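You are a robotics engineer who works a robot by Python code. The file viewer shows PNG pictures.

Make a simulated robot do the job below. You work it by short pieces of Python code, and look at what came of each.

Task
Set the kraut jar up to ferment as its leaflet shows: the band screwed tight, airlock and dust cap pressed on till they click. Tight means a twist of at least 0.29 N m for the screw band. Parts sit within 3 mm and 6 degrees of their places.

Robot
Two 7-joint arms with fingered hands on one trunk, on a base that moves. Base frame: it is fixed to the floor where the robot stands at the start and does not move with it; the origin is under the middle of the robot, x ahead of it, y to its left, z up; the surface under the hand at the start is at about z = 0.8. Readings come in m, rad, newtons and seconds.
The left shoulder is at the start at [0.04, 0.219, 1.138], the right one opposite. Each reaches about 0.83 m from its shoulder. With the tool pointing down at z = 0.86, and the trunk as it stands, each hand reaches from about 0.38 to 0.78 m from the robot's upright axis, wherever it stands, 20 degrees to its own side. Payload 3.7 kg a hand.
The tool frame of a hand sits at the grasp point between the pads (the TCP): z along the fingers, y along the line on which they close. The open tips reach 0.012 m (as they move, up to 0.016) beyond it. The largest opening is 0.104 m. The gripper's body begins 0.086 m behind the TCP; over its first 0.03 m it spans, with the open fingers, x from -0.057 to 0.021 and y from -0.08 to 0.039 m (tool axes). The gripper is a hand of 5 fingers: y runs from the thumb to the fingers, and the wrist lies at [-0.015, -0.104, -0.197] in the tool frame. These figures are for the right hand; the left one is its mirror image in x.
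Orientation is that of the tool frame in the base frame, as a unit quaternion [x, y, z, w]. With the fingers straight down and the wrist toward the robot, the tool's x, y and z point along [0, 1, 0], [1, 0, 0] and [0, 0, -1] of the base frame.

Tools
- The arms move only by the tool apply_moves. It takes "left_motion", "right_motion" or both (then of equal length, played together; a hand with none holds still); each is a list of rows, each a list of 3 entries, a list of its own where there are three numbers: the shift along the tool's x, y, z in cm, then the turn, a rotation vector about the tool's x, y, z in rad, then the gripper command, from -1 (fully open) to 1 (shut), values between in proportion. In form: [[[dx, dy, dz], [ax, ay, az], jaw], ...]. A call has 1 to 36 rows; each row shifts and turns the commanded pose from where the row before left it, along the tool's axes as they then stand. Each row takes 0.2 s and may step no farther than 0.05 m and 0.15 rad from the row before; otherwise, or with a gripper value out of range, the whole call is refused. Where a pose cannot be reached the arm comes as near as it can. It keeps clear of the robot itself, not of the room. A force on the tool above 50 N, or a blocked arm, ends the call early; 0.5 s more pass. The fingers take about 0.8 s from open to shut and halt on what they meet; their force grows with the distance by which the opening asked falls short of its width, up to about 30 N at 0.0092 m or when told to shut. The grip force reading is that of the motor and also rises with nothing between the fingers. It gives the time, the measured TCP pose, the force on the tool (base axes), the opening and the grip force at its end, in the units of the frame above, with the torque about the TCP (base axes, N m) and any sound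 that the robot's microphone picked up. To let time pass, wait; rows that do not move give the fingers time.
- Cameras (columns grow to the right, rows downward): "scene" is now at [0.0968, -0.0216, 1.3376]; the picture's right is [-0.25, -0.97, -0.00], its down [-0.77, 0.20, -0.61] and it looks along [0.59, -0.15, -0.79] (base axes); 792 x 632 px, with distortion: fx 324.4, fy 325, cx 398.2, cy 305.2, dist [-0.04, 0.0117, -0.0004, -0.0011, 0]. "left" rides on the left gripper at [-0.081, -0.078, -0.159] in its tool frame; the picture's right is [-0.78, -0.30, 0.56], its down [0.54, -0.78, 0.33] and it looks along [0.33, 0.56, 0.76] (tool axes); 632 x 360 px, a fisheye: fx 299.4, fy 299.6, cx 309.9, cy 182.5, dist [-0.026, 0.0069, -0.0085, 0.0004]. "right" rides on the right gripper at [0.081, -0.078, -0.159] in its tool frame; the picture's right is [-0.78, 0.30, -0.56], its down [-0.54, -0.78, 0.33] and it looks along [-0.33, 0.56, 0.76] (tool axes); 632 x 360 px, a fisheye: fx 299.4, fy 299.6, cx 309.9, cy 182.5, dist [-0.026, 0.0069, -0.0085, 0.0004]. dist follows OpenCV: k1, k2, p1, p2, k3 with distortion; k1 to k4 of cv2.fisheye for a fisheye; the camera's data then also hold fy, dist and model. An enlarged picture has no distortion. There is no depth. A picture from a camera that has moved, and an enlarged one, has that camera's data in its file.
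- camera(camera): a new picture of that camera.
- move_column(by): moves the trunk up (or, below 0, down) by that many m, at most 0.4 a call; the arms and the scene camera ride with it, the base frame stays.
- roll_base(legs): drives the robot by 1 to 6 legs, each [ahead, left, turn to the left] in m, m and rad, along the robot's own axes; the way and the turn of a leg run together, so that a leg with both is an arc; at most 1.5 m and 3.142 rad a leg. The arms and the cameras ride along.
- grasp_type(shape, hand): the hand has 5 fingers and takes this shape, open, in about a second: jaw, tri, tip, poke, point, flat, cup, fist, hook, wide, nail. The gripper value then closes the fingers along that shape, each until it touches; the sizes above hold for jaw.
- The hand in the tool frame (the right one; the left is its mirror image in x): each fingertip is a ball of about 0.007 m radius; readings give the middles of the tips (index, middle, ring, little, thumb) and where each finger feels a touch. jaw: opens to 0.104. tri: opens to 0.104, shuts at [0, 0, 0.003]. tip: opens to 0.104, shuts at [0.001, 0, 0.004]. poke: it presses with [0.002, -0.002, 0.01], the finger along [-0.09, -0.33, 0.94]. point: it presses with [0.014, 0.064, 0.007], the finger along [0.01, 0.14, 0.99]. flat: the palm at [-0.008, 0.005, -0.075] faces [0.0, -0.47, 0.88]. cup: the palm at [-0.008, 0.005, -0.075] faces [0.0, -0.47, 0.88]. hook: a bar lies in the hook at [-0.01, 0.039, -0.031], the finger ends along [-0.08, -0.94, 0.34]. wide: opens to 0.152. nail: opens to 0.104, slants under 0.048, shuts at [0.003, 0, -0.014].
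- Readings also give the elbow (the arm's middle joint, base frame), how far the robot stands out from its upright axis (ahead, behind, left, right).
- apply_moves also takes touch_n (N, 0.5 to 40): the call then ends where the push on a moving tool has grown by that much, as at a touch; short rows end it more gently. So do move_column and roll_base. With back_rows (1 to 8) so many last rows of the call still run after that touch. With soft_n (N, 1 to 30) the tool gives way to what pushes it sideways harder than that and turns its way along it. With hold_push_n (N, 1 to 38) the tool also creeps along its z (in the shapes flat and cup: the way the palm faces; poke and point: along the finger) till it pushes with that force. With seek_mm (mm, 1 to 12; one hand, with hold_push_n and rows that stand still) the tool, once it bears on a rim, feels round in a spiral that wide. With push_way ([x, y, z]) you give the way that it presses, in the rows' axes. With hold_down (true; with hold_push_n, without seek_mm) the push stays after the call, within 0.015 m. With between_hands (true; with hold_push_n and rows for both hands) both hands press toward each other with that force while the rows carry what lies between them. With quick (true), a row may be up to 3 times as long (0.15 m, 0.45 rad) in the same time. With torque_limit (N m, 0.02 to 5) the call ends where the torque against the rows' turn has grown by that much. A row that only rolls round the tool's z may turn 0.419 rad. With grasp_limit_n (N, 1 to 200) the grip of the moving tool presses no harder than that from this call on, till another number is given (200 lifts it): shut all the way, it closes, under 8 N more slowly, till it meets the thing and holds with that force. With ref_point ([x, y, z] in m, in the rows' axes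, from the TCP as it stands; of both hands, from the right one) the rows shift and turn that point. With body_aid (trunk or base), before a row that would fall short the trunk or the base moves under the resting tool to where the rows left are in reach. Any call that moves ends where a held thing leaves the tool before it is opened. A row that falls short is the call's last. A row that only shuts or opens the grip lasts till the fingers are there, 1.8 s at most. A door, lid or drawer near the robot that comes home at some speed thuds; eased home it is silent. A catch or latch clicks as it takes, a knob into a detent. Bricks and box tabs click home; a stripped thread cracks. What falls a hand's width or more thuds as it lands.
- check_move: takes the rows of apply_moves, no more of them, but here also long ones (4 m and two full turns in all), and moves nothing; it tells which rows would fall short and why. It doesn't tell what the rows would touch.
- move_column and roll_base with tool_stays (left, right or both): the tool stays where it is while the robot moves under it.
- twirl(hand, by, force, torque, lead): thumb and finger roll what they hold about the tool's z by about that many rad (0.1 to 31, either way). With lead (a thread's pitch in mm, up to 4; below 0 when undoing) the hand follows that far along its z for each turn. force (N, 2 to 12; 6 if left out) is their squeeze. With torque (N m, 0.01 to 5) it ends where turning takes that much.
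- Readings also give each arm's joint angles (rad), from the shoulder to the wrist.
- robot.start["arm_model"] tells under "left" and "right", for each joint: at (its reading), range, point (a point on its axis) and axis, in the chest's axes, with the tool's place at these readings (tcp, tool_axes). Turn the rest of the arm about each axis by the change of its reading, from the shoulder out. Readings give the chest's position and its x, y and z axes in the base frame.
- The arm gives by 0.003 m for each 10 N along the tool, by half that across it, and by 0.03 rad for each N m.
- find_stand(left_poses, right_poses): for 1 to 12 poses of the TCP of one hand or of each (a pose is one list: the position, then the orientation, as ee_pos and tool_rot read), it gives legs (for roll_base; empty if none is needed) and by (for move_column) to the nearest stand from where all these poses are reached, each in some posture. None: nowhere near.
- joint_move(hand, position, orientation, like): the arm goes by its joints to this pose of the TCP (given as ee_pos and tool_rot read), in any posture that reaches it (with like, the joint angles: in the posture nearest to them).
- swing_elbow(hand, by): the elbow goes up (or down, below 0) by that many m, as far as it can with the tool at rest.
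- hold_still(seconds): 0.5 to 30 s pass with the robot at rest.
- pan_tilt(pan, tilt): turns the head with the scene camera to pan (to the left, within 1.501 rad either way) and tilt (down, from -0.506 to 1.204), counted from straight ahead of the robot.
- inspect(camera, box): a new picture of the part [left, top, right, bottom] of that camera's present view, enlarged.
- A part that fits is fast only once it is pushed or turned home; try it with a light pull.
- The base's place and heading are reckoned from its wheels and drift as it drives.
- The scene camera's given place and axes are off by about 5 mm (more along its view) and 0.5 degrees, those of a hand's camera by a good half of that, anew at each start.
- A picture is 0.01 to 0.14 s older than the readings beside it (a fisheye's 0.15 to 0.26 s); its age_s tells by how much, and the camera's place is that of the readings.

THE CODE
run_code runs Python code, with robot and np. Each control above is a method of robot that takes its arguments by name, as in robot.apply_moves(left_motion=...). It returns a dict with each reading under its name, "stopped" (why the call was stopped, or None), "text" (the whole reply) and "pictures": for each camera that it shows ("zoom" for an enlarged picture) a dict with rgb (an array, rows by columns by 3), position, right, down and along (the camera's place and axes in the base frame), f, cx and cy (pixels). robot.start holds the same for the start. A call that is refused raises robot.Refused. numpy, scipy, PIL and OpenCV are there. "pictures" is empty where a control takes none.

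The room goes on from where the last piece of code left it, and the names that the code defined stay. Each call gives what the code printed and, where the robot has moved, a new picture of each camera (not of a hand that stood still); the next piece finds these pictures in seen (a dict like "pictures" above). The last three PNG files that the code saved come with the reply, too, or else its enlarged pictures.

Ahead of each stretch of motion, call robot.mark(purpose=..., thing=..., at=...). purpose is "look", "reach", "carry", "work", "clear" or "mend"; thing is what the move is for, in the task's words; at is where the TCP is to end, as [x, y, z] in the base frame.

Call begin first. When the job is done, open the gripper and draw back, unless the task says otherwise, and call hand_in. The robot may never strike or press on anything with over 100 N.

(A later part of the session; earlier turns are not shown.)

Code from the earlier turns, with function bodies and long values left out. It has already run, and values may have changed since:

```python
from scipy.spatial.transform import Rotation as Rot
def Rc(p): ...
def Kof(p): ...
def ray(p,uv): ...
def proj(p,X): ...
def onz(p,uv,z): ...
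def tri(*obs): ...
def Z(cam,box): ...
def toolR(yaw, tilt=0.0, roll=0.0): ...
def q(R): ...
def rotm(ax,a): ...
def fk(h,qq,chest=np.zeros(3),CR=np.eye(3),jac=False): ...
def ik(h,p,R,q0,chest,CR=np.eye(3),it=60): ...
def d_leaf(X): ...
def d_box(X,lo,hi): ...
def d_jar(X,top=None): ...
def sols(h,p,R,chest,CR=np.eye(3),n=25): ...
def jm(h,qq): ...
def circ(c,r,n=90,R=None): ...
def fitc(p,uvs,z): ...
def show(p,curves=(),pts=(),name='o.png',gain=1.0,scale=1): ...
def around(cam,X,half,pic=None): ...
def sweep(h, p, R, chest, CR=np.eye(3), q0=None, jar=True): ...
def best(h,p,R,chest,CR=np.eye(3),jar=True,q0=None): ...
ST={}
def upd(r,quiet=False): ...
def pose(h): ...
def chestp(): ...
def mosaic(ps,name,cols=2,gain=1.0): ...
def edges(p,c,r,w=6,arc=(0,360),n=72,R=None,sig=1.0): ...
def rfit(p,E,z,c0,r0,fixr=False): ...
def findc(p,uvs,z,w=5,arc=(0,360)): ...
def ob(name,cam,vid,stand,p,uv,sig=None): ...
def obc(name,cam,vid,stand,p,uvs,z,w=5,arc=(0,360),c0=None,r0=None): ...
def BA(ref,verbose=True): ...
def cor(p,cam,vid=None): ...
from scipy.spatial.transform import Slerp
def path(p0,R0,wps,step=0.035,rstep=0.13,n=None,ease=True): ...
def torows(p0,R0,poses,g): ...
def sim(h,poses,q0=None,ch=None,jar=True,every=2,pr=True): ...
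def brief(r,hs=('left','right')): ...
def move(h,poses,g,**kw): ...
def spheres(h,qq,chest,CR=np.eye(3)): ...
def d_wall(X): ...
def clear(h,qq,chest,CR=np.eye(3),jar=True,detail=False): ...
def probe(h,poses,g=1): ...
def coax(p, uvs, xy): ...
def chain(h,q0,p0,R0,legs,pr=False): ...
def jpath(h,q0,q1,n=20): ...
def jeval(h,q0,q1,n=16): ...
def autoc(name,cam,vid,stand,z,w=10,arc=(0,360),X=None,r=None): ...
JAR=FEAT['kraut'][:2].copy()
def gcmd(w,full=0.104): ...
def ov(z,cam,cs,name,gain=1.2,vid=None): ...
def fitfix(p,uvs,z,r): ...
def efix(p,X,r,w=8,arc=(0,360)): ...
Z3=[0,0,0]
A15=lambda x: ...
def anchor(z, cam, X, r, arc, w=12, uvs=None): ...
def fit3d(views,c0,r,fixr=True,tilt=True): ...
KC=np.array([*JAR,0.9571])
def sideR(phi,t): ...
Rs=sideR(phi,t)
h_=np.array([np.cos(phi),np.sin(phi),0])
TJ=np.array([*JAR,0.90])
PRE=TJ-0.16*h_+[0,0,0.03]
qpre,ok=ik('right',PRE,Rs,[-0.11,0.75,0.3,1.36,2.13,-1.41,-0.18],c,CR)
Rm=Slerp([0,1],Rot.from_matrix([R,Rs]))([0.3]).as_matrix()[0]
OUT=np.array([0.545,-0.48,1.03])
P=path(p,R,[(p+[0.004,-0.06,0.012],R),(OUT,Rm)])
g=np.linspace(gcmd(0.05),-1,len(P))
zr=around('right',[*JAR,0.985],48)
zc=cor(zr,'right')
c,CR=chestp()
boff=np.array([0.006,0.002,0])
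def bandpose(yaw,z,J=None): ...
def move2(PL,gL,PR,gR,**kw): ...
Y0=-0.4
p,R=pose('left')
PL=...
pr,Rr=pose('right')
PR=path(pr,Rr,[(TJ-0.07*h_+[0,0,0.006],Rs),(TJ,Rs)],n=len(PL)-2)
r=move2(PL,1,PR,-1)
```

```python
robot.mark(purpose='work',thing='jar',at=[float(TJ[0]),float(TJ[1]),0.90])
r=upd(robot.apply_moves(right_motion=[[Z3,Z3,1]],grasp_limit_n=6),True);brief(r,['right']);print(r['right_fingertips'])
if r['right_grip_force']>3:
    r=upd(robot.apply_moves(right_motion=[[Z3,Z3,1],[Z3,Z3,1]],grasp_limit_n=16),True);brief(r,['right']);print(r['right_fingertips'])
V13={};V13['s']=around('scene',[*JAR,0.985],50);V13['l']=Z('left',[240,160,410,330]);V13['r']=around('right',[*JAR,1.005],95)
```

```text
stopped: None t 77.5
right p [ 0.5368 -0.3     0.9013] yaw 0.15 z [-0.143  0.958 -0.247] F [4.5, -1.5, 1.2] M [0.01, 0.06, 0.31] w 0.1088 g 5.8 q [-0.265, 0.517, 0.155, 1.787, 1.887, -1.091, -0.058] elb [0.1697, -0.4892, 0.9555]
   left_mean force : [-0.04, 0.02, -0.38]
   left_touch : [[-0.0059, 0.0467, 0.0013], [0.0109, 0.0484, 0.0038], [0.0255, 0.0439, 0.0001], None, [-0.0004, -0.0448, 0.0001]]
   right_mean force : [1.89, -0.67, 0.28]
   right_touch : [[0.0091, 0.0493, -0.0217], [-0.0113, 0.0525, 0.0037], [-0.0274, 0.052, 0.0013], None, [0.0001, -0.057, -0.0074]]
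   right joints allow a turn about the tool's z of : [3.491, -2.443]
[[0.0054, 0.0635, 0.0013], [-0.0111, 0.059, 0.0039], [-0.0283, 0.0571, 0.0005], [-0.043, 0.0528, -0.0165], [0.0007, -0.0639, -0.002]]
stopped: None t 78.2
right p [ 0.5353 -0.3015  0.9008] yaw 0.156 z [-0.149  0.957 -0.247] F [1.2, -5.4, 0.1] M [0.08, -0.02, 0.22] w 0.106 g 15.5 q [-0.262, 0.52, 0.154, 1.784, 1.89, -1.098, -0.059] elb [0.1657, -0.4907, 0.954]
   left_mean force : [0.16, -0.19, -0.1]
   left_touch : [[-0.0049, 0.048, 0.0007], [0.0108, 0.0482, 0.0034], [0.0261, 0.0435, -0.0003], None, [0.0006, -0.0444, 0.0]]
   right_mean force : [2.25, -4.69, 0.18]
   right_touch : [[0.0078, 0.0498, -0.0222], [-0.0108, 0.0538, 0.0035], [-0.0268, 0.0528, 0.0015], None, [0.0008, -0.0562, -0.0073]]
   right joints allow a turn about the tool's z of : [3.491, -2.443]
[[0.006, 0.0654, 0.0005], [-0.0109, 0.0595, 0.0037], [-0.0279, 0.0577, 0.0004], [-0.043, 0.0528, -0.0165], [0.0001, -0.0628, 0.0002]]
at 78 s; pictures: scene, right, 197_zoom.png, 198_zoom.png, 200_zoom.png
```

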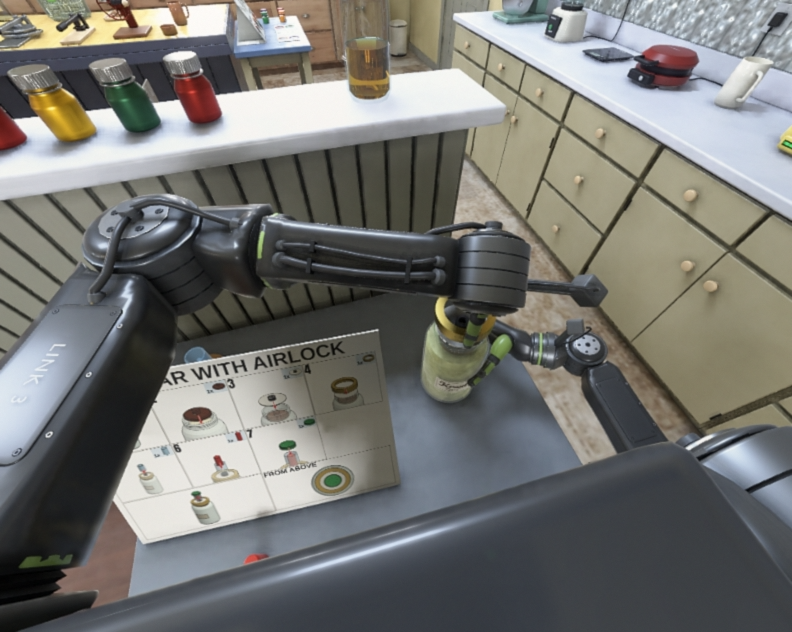

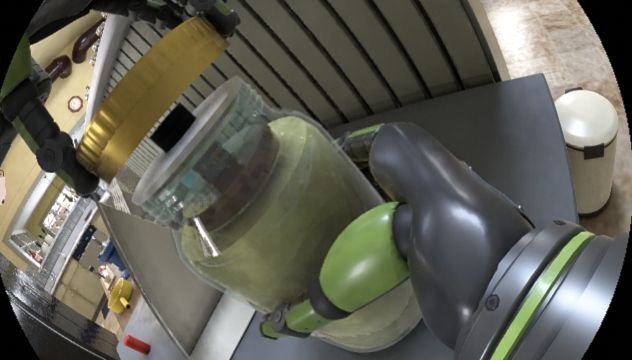

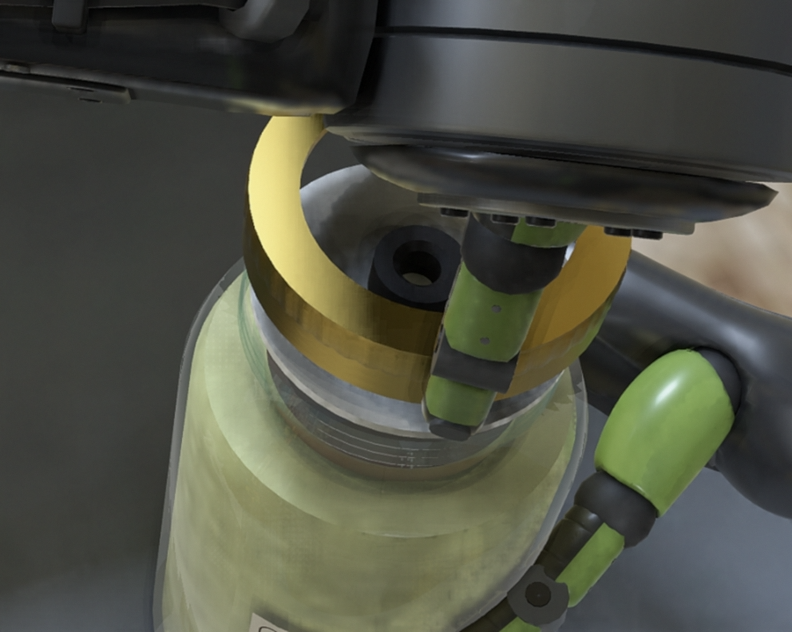

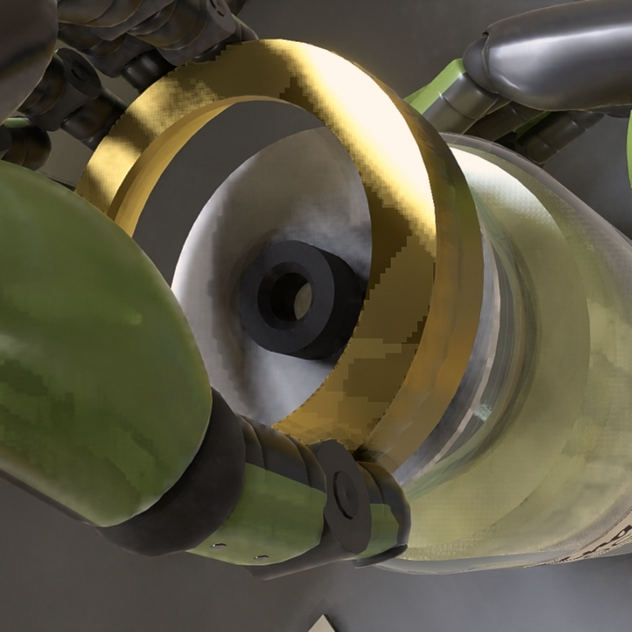

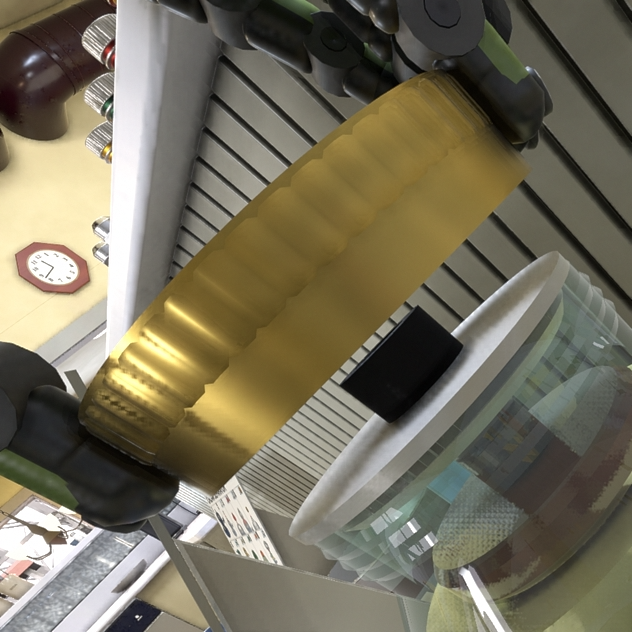

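```python
s=cor(V13['s'],'scene');l=cor(V13['l'],'left');rr_=cor(V13['r'],'right')
print('kraut scene',efix(s,KC,0.05,6,(110,250)))
gl=(289,295);gs=(417,262)
print('grommet: left',onz(l,gl,1.0087),'scene',onz(s,gs,1.0087),tri((l,gl),(s,gs)))
lid_l=[(171,290),(200,210),(260,150),(325,127),(493,310),(480,370),(440,435)]
lid_s=[(302,190),(355,165),(262,330),(300,385),(360,418),(420,430),(490,425),(540,400)]
print('lid left',fitfix(l,lid_l,0.9972,0.042),'lid scene',fitfix(s,lid_s,0.9972,0.042))
p,R=pose('left');bc=p+R@np.array([0.006,0.002,-0.005]);print('band by tool',bc)
bl_in=[(110,215),(150,145),(210,105),(260,96),(330,130),(365,200),(370,280),(335,375),(280,422)]
bl_out=[(77,190),(120,115),(190,62),(265,39),(340,57),(405,125),(436,230),(428,320),(395,400)]
bs_in=[(299,195),(315,150),(325,255),(370,290),(440,312),(585,228)]
bs_out=[(248,190),(265,128),(265,255),(320,315),(420,354),(540,345),(600,305),(630,250)]
for z_ in (bc[2],): print('band left',fitc(l,bl_in,z_),fitc(l,bl_out,z_),'scene',fitc(s,bs_in[:5],z_),fitc(s,bs_out,z_))
print(fit3d([(l,bl_out),(s,bs_out)],bc,0.0467))
cs=[circ([*JAR,0.9972],0.042),circ([*JAR,1.0087],0.0124),circ(bc,0.0467),circ(bc-[0,0,0.021],0.047)]
show(rr_,cs,name='c.png',scale=1.4);show(l,cs+[circ(bc,0.0342)],name='b.png',scale=1.4);show(s,cs+[circ(bc,0.0342)],name='a.png',scale=1.4)
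```

```text
kraut scene (array([ 0.533 , -0.2971]), 0.98)
grommet: left [ 0.5323 -0.298   1.0087] scene [ 0.5335 -0.2974  1.0087] (array([ 0.5334, -0.2977,  1.0078]), [0.0006, 0.0006])
lid left (array([ 0.5332, -0.2975]), 0.0013) lid scene (array([ 0.5323, -0.2982]), 0.0007)
band by tool [ 0.5356 -0.2992  1.0349]
band left (array([ 0.5334, -0.3002,  1.0349]), np.float64(0.0334), 0.0007) (array([ 0.5338, -0.3003,  1.0349]), np.float64(0.0456), 0.0006) scene (array([ 0.5331, -0.2968,  1.0349]), np.float64(0.0318), 0.0005) (array([ 0.534 , -0.2986,  1.0349]), np.float64(0.0463), 0.0004)
(array([ 0.5349, -0.2993,  1.0334, -0.0139,  0.0197,  0.0467]), 0.0003)
at 78 s; pictures: c.png, b.png, a.png
```

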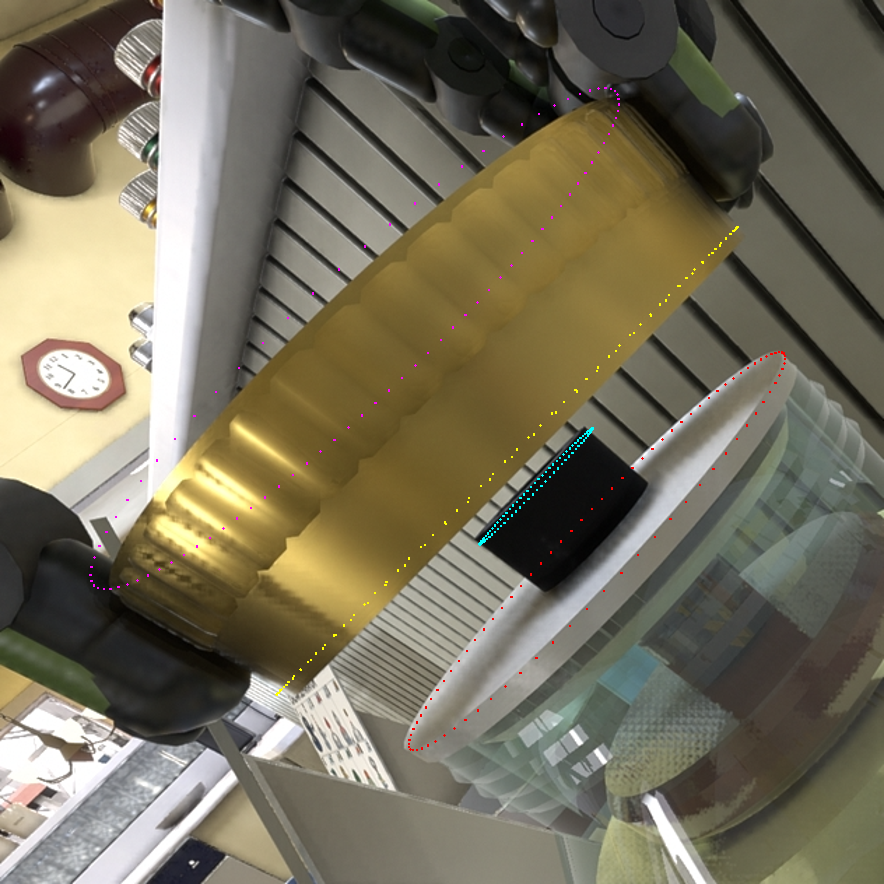

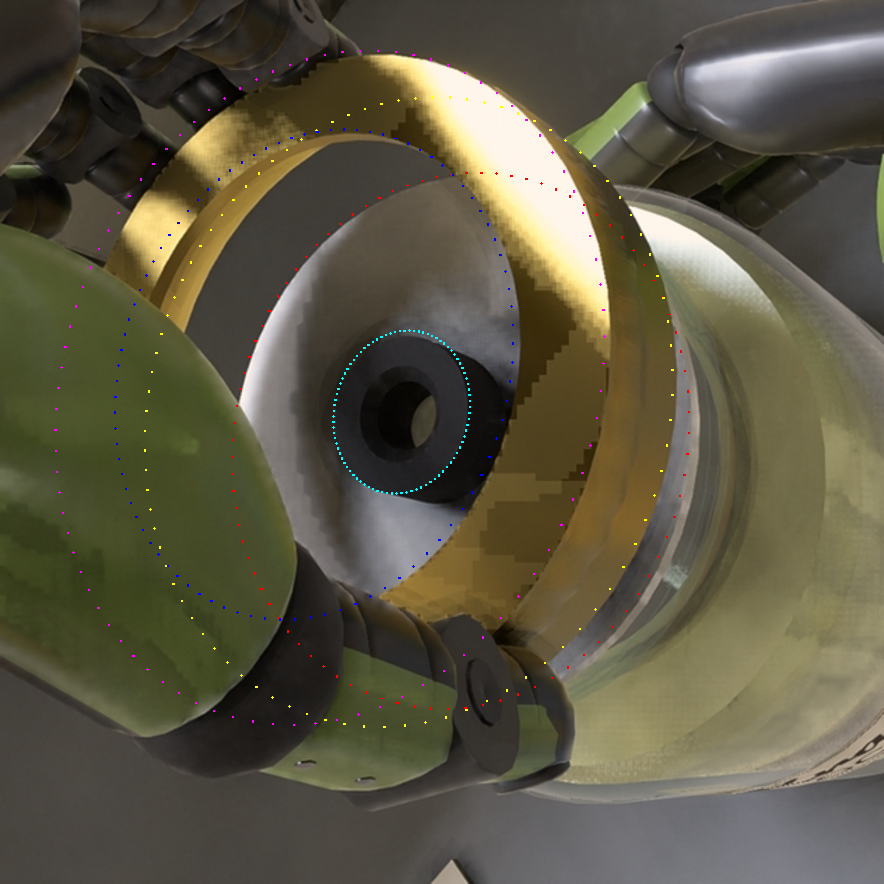

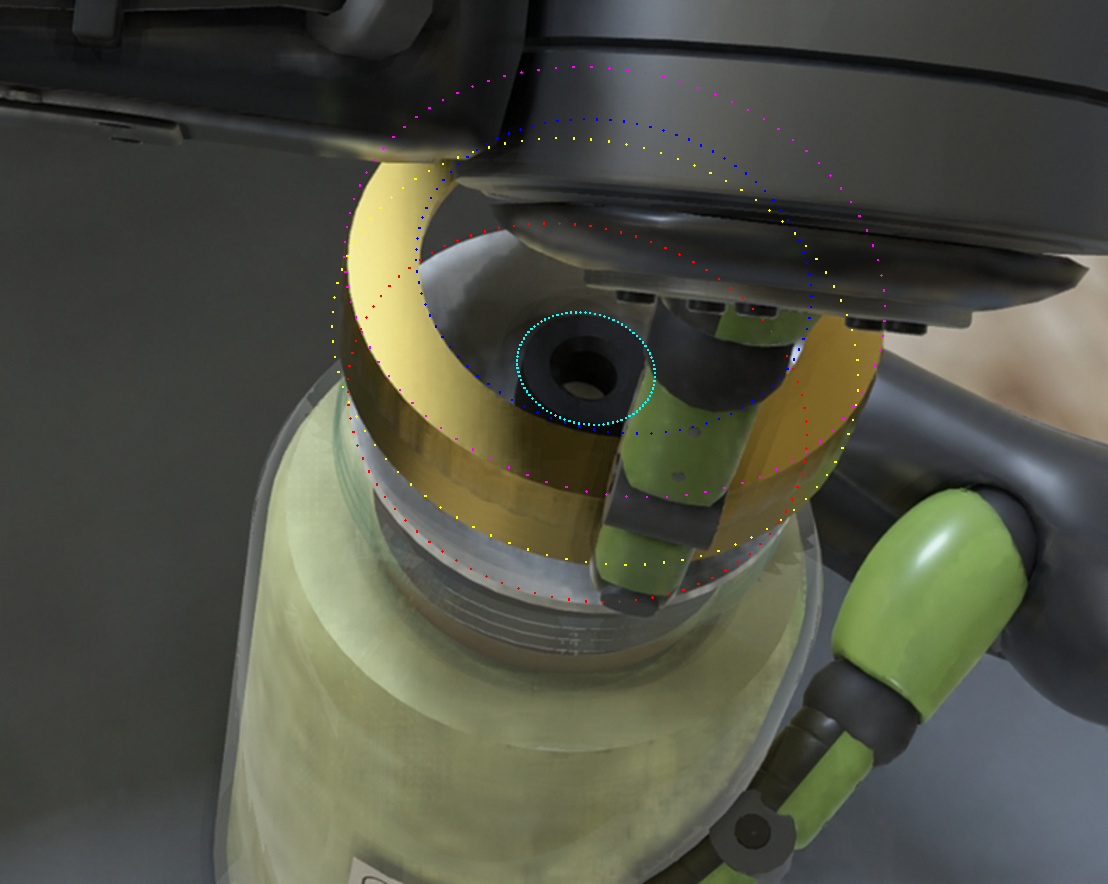

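```python
robot.mark(purpose='carry',thing='screw band',at=[0.529,-0.302,0.998])
p,R=pose('left');d=np.array([-0.0017,0.0016,0])
P=[(p+d+[0,0,-z_],R) for z_ in (0.004,0.009,0.013,0.016,0.019,0.022,0.025,0.028,0.030,0.032,0.034,0.036)]
r=move('left',P,1,touch_n=3);print(r['right_force'])
V14={};V14['s']=around('scene',[*JAR,0.985],50);V14['l']=Z('left',[240,160,410,330]);V14['r']=around('right',[*JAR,1.0],95)
```

```text
stopped: stopped in row 9 (left hand): the force on the tool changed by as much as was asked; the commanded pose now lies on the row's line, as far along as the tool got t 80.5
left p [ 0.5306 -0.3017  1.0032] yaw -0.399 z [ 0.002  0.001 -1.   ] F [0.8, 0.3, 0.6] M [0.0, -0.05, -0.05] w 0.0863 g 20.4 q [1.548, -0.178, -1.62, 1.775, 0.89, -1.527, 1.581] elb [0.5277, 0.0322, 1.2122]
   left_touch : [[-0.0043, 0.0475, 0.0003], [0.011, 0.0485, 0.0035], [0.0257, 0.0446, 0.0004], None, [0.0001, -0.0457, 0.001]]
   right_touch : [[0.0082, 0.0505, -0.0224], [-0.0107, 0.0552, 0.0041], [-0.0266, 0.0537, 0.0006], None, [0.0016, -0.0498, -0.0202]]
   left joints allow a turn about the tool's z of : [2.443, -0.698]
   stopped in row 9 (left hand) : the force on the tool changed by as much as was asked; the commanded pose now lies on the row's line, as far along as the tool got
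[-0.5, -1.8, 0.4]
at 80 s; pictures: scene, right, left, 204_zoom.png, 205_zoom.png, 207_zoom.png
```

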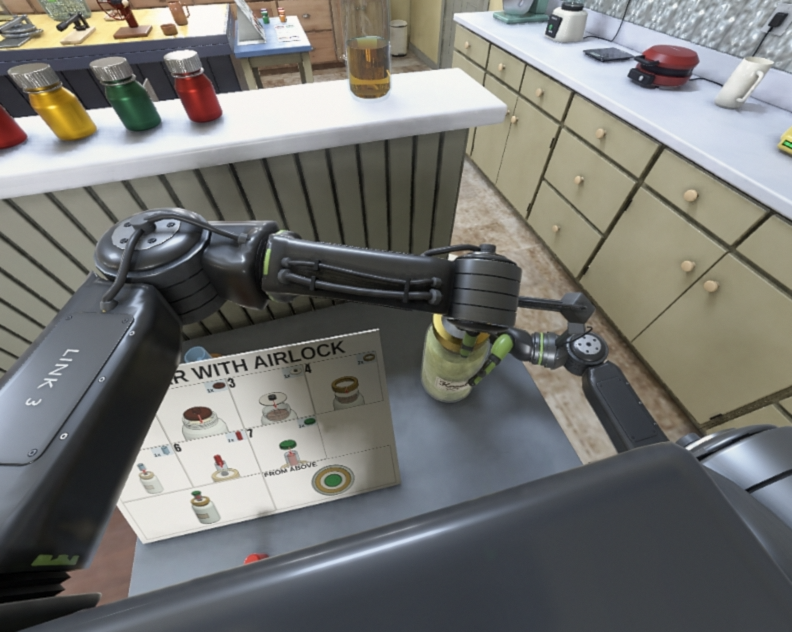

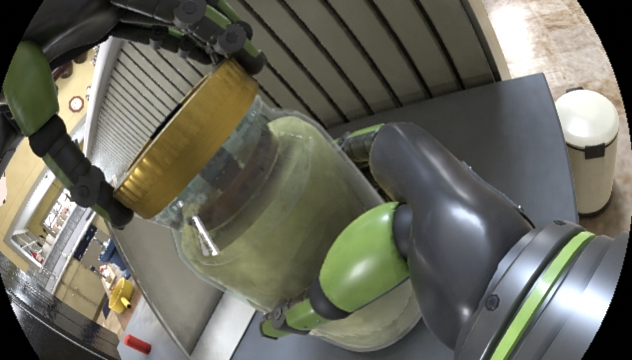

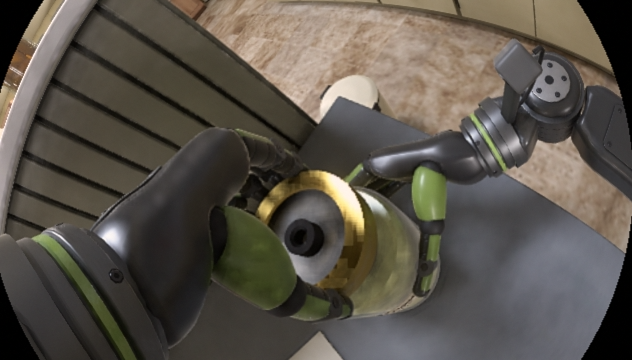

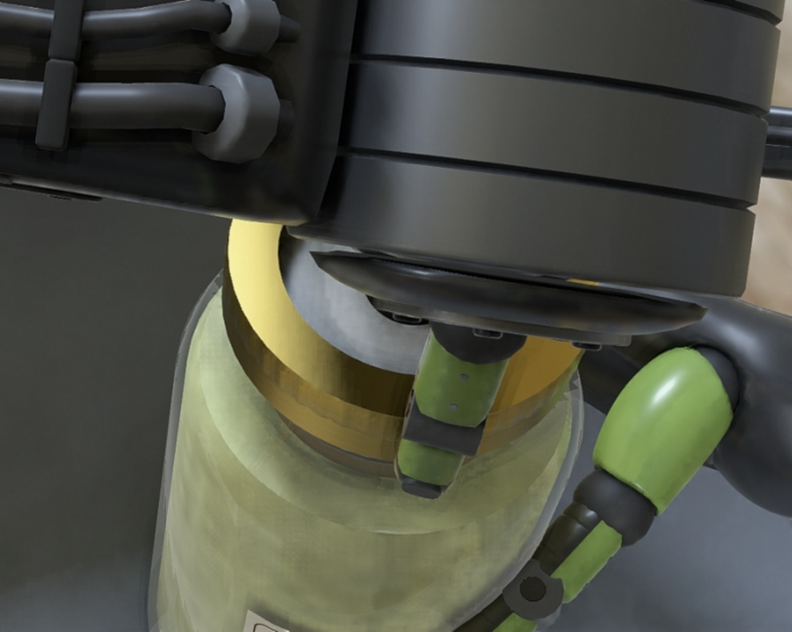

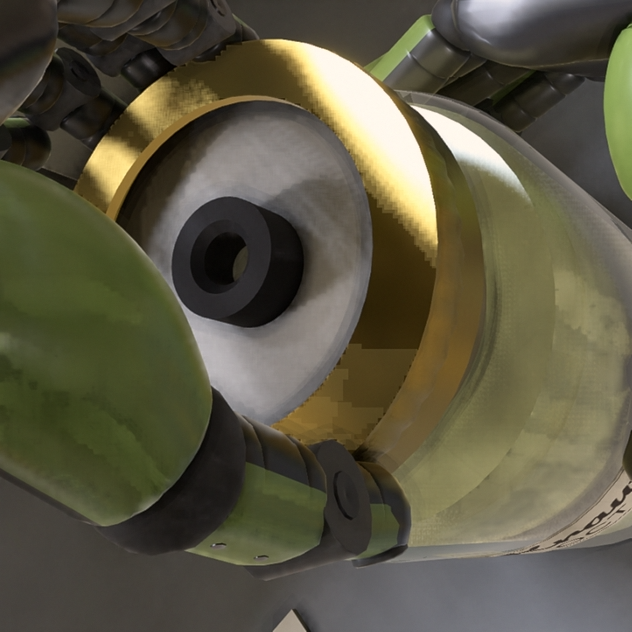

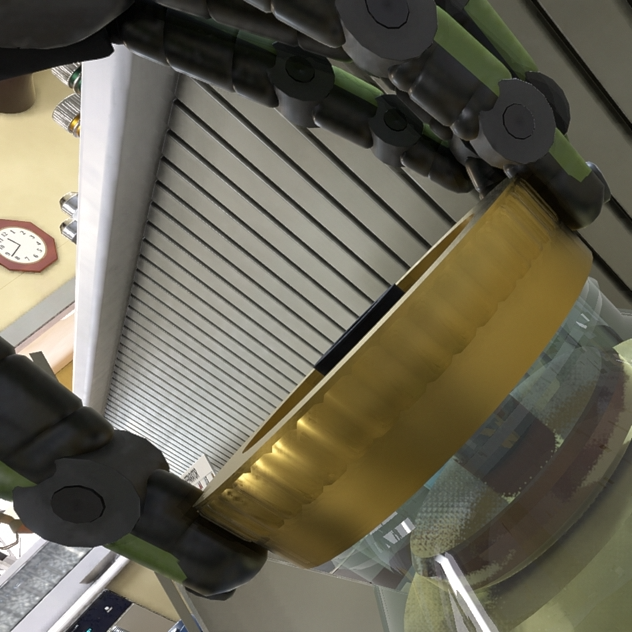

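```python
robot.mark(purpose='work',thing='screw band',at=[0.529,-0.302,0.996])
REF=[0.0052,0.0017,0]
rows=[[Z3,Z3,1]]+[[Z3,[0,0,a],1] for a in (0.08,0.15,0.2,0.22,0.22,0.22,0.22,0.2,0.13,0.06)]
r=upd(robot.apply_moves(left_motion=rows,ref_point=REF,hold_push_n=5,torque_limit=0.3),True);brief(r)
```

```text
stopped: None t 83.1
left p [ 0.528  -0.2926  1.0019] yaw -2.097 z [-0.005 -0.003 -1.   ] F [1.5, 4.0, 3.6] M [-0.04, -0.02, 0.09] w 0.0857 g 19.9 q [1.417, -0.037, -1.457, 1.408, 1.82, -1.161, -0.74] elb [0.5335, 0.0773, 1.1761]
right p [ 0.535  -0.3017  0.9007] yaw 0.156 z [-0.149  0.957 -0.247] F [-0.7, -0.8, 0.5] M [-0.05, -0.02, -0.05] w 0.0979 g 15.7 q [-0.262, 0.524, 0.157, 1.78, 1.895, -1.1, -0.061] elb [0.1659, -0.4916, 0.9517]
   left_touch : [[-0.0058, 0.0466, 0.0007], [0.0109, 0.0476, 0.0045], [0.0251, 0.0426, 0.0007], None, [-0.0012, -0.0459, 0.0004]]
   right_touch : [[0.0072, 0.0505, -0.0219], [-0.0114, 0.0554, 0.0039], [-0.0275, 0.0534, 0.0022], None, [-0.0002, -0.0556, -0.0053]]
   left joints allow a turn about the tool's z of : [0.873, -2.443]
at 83 s; pictures: scene, left
```

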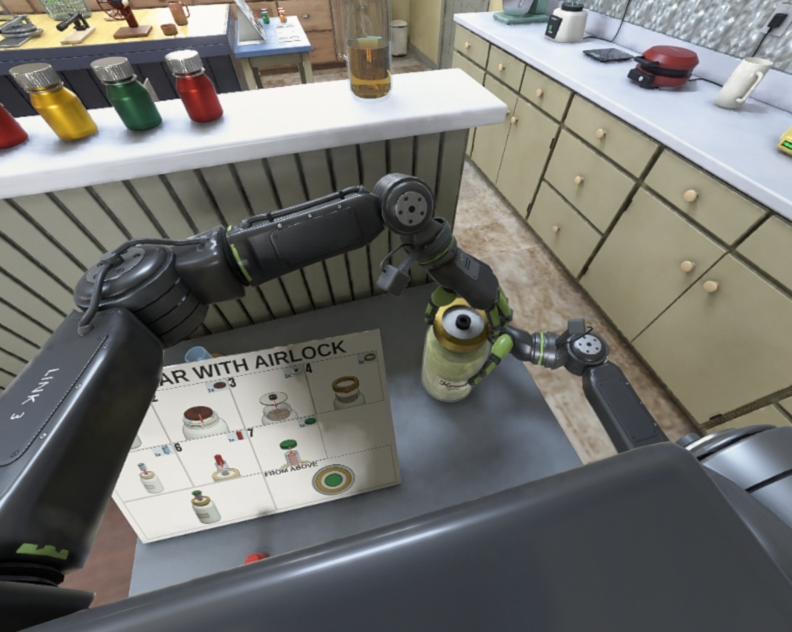

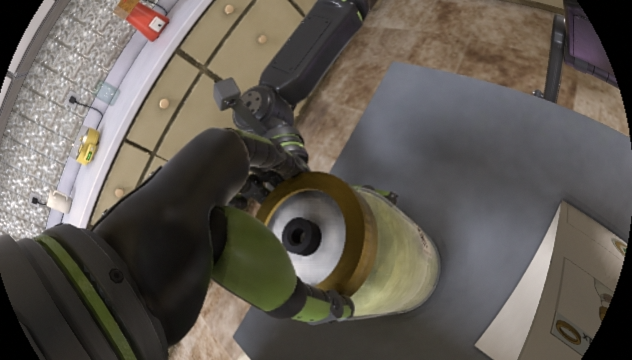

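```python
rbox=None
def sideview():
    return Z('right',[75,40,295,260])
sv=[sideview()]
def back(total=1.7,up=0.1):
    w=np.array([0.12,0.25,0.3,0.33,0.3,0.25,0.15]);w*=total/w.sum()
    rows=[[[0,0,-up],Z3,-1],[Z3,Z3,-1]]+[[Z3,[0,0,-a],-1] for a in w]
    r=upd(robot.apply_moves(left_motion=rows,ref_point=REF),True);brief(r,['left']);return r
def stroke(total=1.7,lim=0.3,rate=0.2):
    n=int(np.ceil(total/rate))+1;w=np.ones(n);w[0]=w[-1]=0.5;w*=total/w.sum()
    rows=[[Z3,Z3,1]]+[[Z3,[0,0,a],1] for a in w]
    r=upd(robot.apply_moves(left_motion=rows,ref_point=REF,hold_push_n=4,torque_limit=lim),True);brief(r);return r
r=back()
sv.append(sideview());mosaic(sv,'m1.png')
zl=Z('left',[240,160,410,330]);l=cor(zl,'left');p,R=pose('left')
bc=p+R@np.array([0.0052,0.0017,-0.0035]);show(l,[circ(bc,0.0467),circ(bc,0.0342)],name='a.png');print(r['left_fingertips'])
```

```text
stopped: None t 86.1
left p [ 0.5289 -0.3022  1.0012] yaw -0.399 z [ 0.001 -0.002 -1.   ] F [0.5, 1.1, 0.6] M [-0.02, 0.0, 0.04] w 0.0954 g 0.0 q [1.482, -0.176, -1.59, 1.775, 0.836, -1.569, 1.55] elb [0.5294, 0.034, 1.1996]
   right_touch : [[0.0078, 0.0504, -0.0208], [-0.0106, 0.0547, 0.0038], [-0.0271, 0.0534, 0.0023], None, [0.002, -0.0503, -0.0206]]
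   left joints allow a turn about the tool's z of : [2.443, -0.698]
[[-0.0056, 0.0576, 0.0028], [0.0108, 0.0587, 0.0035], [0.027, 0.0597, 0.0004], [0.0442, 0.0584, -0.0199], [-0.0001, -0.0603, 0.0012]]
at 86 s; pictures: scene, left, m1.png, a.png
```

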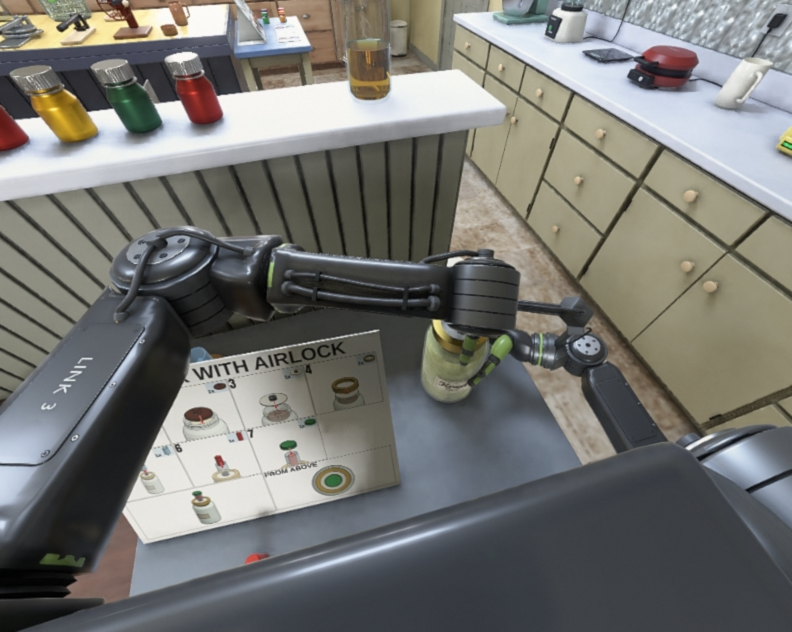

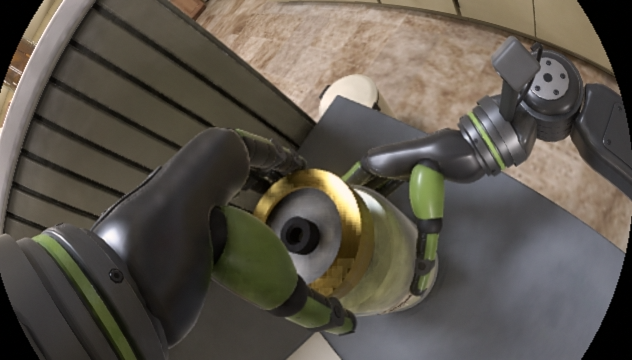

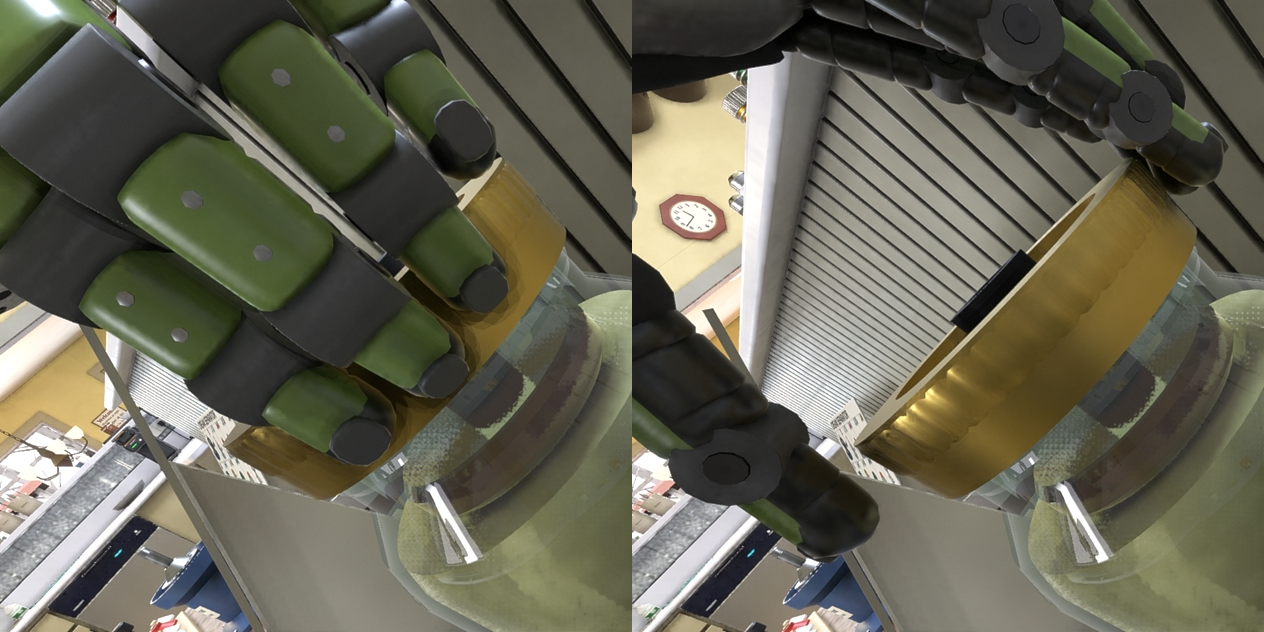

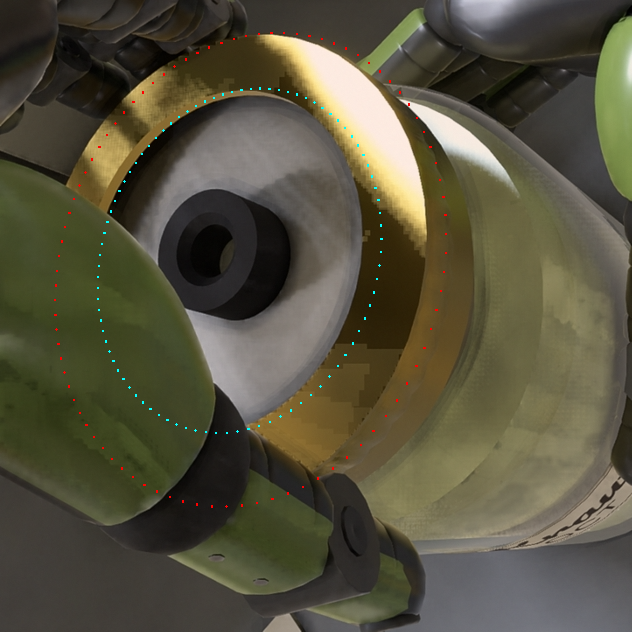

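```python
def bandintool(zl,ztop):
    l=cor(zl,'left');p,R=pose('left');bc=np.array([*(p+R@np.array([0.0052,0.0017,0]))[:2],ztop])
    a=np.radians(np.arange(0,360,5));best_=None
    E=np.vstack([edges(l,bc,0.0342,22),])
    return l,p,R
l,p,R=bandintool(zl,0)
x,e=fit3d([(l,[(68,188),(110,112),(180,57),(258,34),(332,52),(396,120),(426,225),(418,315),(385,395),(340,455)])],bc,0.0467,tilt=False)
print(x[:3],e,R.T@(x[:3]-p))
g_=onz(l,(207,250),1.008);print('grommet',g_,R.T@(g_-p))
dt=R.T@(x[:3]-p);sh=np.clip(dt[:2]-np.array(REF[:2]),-0.003,0.003);print(sh)
def stroke(total=1.7,lim=0.3,rate=0.2,shift=(0,0)):
    n=int(np.ceil(total/rate))+1;w=np.ones(n);w[0]=w[-1]=0.5;w*=total/w.sum()
    pre=[[[100*shift[0],100*shift[1],0],Z3,-1]] if np.hypot(*shift)>0.0005 else []
    r=upd(robot.apply_moves(left_motion=pre+[[Z3,Z3,1]]),True)
    rows=[[Z3,[0,0,a],1] for a in w]
    r=upd(robot.apply_moves(left_motion=rows,ref_point=REF,hold_push_n=4,torque_limit=lim),True);brief(r);return r
r=stroke(shift=sh*0.8)
```

```text
[ 0.5333 -0.2956  1.0074] 0.00046 [ 0.0078  0.0015 -0.0062]
grommet [ 0.534  -0.2961  1.008 ] [ 0.0077  0.0024 -0.0068]
[ 0.0026 -0.0002]
stopped: None t 92.3
left p [ 0.5294 -0.2924  0.9986] yaw -2.099 z [ 0.001 -0.002 -1.   ] F [-0.4, 0.6, 2.0] M [0.02, -0.07, 0.07] w 0.0889 g 20.4 q [1.388, -0.033, -1.436, 1.414, 1.787, -1.176, -0.744] elb [0.5309, 0.0774, 1.1677]
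right p [ 0.535  -0.3019  0.9006] yaw 0.155 z [-0.147  0.958 -0.246] F [-0.3, -1.7, -0.3] M [-0.02, -0.05, 0.02] w 0.0985 g 15.7 q [-0.262, 0.52, 0.155, 1.773, 1.895, -1.101, -0.07] elb [0.1688, -0.4862, 0.9558]
   left_touch : [[-0.0063, 0.0468, -0.0009], [0.0103, 0.0489, 0.0043], [0.0263, 0.0443, 0.0002], None, [0.0023, -0.0451, -0.0017]]
   right_touch : [[0.0078, 0.0512, -0.0215], [-0.0112, 0.0547, 0.0037], [-0.0271, 0.0539, 0.0022], None, [0.002, -0.0495, -0.0206]]
   left joints allow a turn about the tool's z of : [0.873, -2.443]
at 92 s; pictures: scene, left
```

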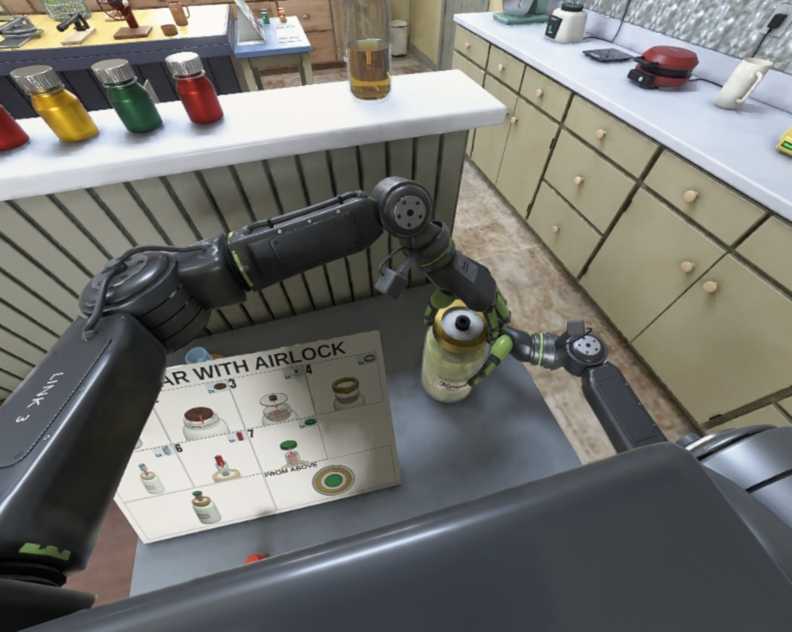

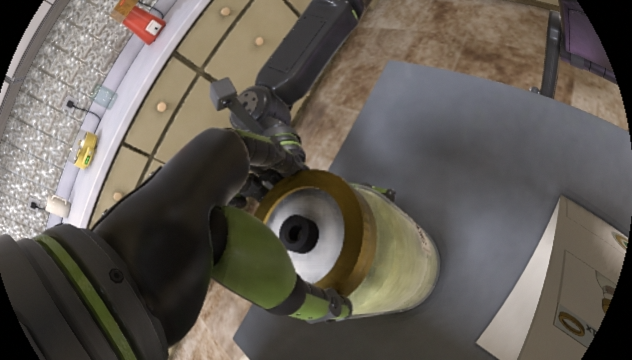

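```python
r=back(up=0.1)
sv.append(sideview());mosaic(sv[1:],'m1.png')
if r['left_elbow'][2]>1.17: r=stroke(rate=0.14)
```

```text
stopped: None t 94.5
left p [ 0.5291 -0.301   0.9988] yaw -0.399 z [ 0.006 -0.001 -1.   ] F [0.0, -0.2, -0.3] M [0.04, 0.02, 0.01] w 0.0966 g 0.0 q [1.422, -0.171, -1.559, 1.782, 0.782, -1.607, 1.511] elb [0.5224, 0.039, 1.1793]
   right_touch : [[0.0084, 0.0511, -0.0208], [-0.0112, 0.0548, 0.0041], [-0.0277, 0.054, 0.002], None, [0.0011, -0.0495, -0.0205]]
   left joints allow a turn about the tool's z of : [2.443, -0.698]
stopped: None t 99.2
left p [ 0.5303 -0.2921  0.996 ] yaw -2.097 z [-0.    -0.008 -1.   ] F [1.3, 0.9, 3.2] M [-0.12, 0.04, 0.06] w 0.0869 g 20.2 q [1.356, -0.037, -1.407, 1.414, 1.749, -1.197, -0.737] elb [0.5284, 0.0786, 1.1617]
right p [ 0.535  -0.3017  0.9007] yaw 0.157 z [-0.15   0.958 -0.246] F [-1.0, -2.0, 0.4] M [0.02, -0.07, -0.03] w 0.0985 g 15.8 q [-0.262, 0.52, 0.155, 1.773, 1.897, -1.103, -0.07] elb [0.1685, -0.4934, 0.9566]
   left_touch : [[-0.0067, 0.0461, -0.0034], [0.01, 0.0479, 0.0045], [0.0253, 0.0435, -0.0003], None, [0.0009, -0.0449, -0.0023]]
   right_touch : [[0.0075, 0.0491, -0.0203], [-0.0109, 0.0546, 0.0041], [-0.0268, 0.0539, 0.0019], None, [0.0007, -0.0552, -0.0059]]
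   left joints allow a turn about the tool's z of : [0.873, -2.443]
at 99 s; pictures: scene, left, m1.png
```

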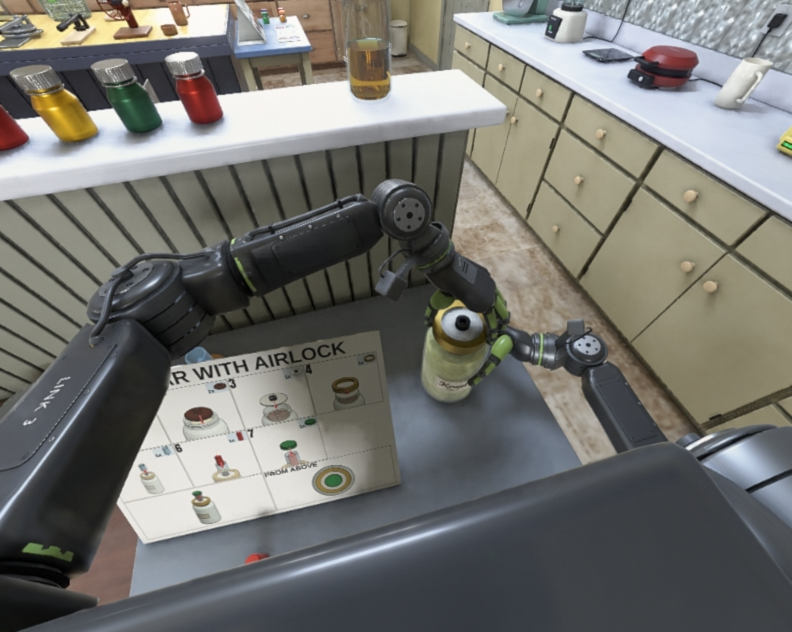

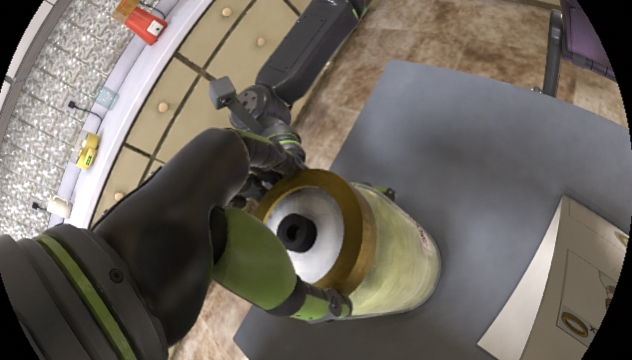

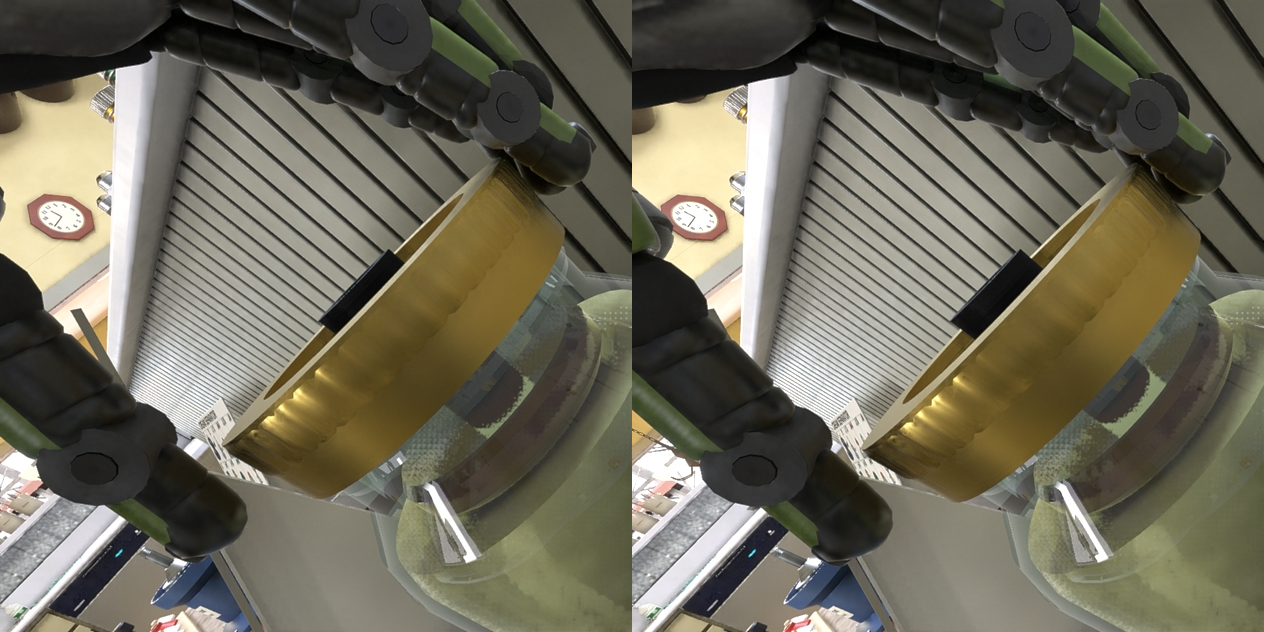

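```python
r=back(total=1.5,up=0.25)
sv.append(sideview());mosaic(sv[2:],'m1.png')
if r['left_elbow'][2]>1.15: r=stroke(total=1.5,rate=0.09,lim=0.3)
```

```text
stopped: None t 102.2
left p [ 0.5286 -0.2993  0.9954] yaw -0.597 z [-0.002 -0.001 -1.   ] F [0.7, -0.1, -0.1] M [-0.03, -0.02, 0.0] w 0.0943 g 0.0 q [1.477, -0.106, -1.592, 1.819, 0.846, -1.433, 1.368] elb [0.5307, 0.0582, 1.1921]
   right_touch : [[0.0088, 0.0504, -0.021], [-0.0102, 0.0553, 0.0046], [-0.0268, 0.0541, 0.0016], None, [0.0006, -0.0553, -0.0061]]
   left joints allow a turn about the tool's z of : [2.269, -0.873]
stopped: None t 108.1
left p [ 0.5298 -0.2924  0.9938] yaw -2.097 z [-0.001 -0.002 -1.   ] F [-0.8, 1.5, 5.0] M [0.08, -0.08, 0.05] w 0.0882 g 20.2 q [1.379, -0.033, -1.435, 1.412, 1.778, -1.178, -0.74] elb [0.5247, 0.0785, 1.1649]
right p [ 0.5363 -0.3025  0.9004] yaw 0.153 z [-0.146  0.958 -0.246] F [1.8, -3.4, 0.0] M [0.05, -0.03, -0.02] w 0.0985 g 16.3 q [-0.264, 0.524, 0.157, 1.782, 1.895, -1.098, -0.059] elb [0.1698, -0.4927, 0.9559]
   left_touch : [[-0.0064, 0.0472, -0.0028], [0.0101, 0.0493, 0.005], [0.0269, 0.0452, 0.0001], None, [0.0016, -0.0447, -0.0021]]
   right_touch : [[0.0081, 0.0499, -0.0211], [-0.0117, 0.0553, 0.0036], [-0.0271, 0.0541, 0.0013], None, [0.0023, -0.0495, -0.0212]]
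   left joints allow a turn about the tool's z of : [0.873, -2.443]
at 108 s; pictures: scene, m1.png
```

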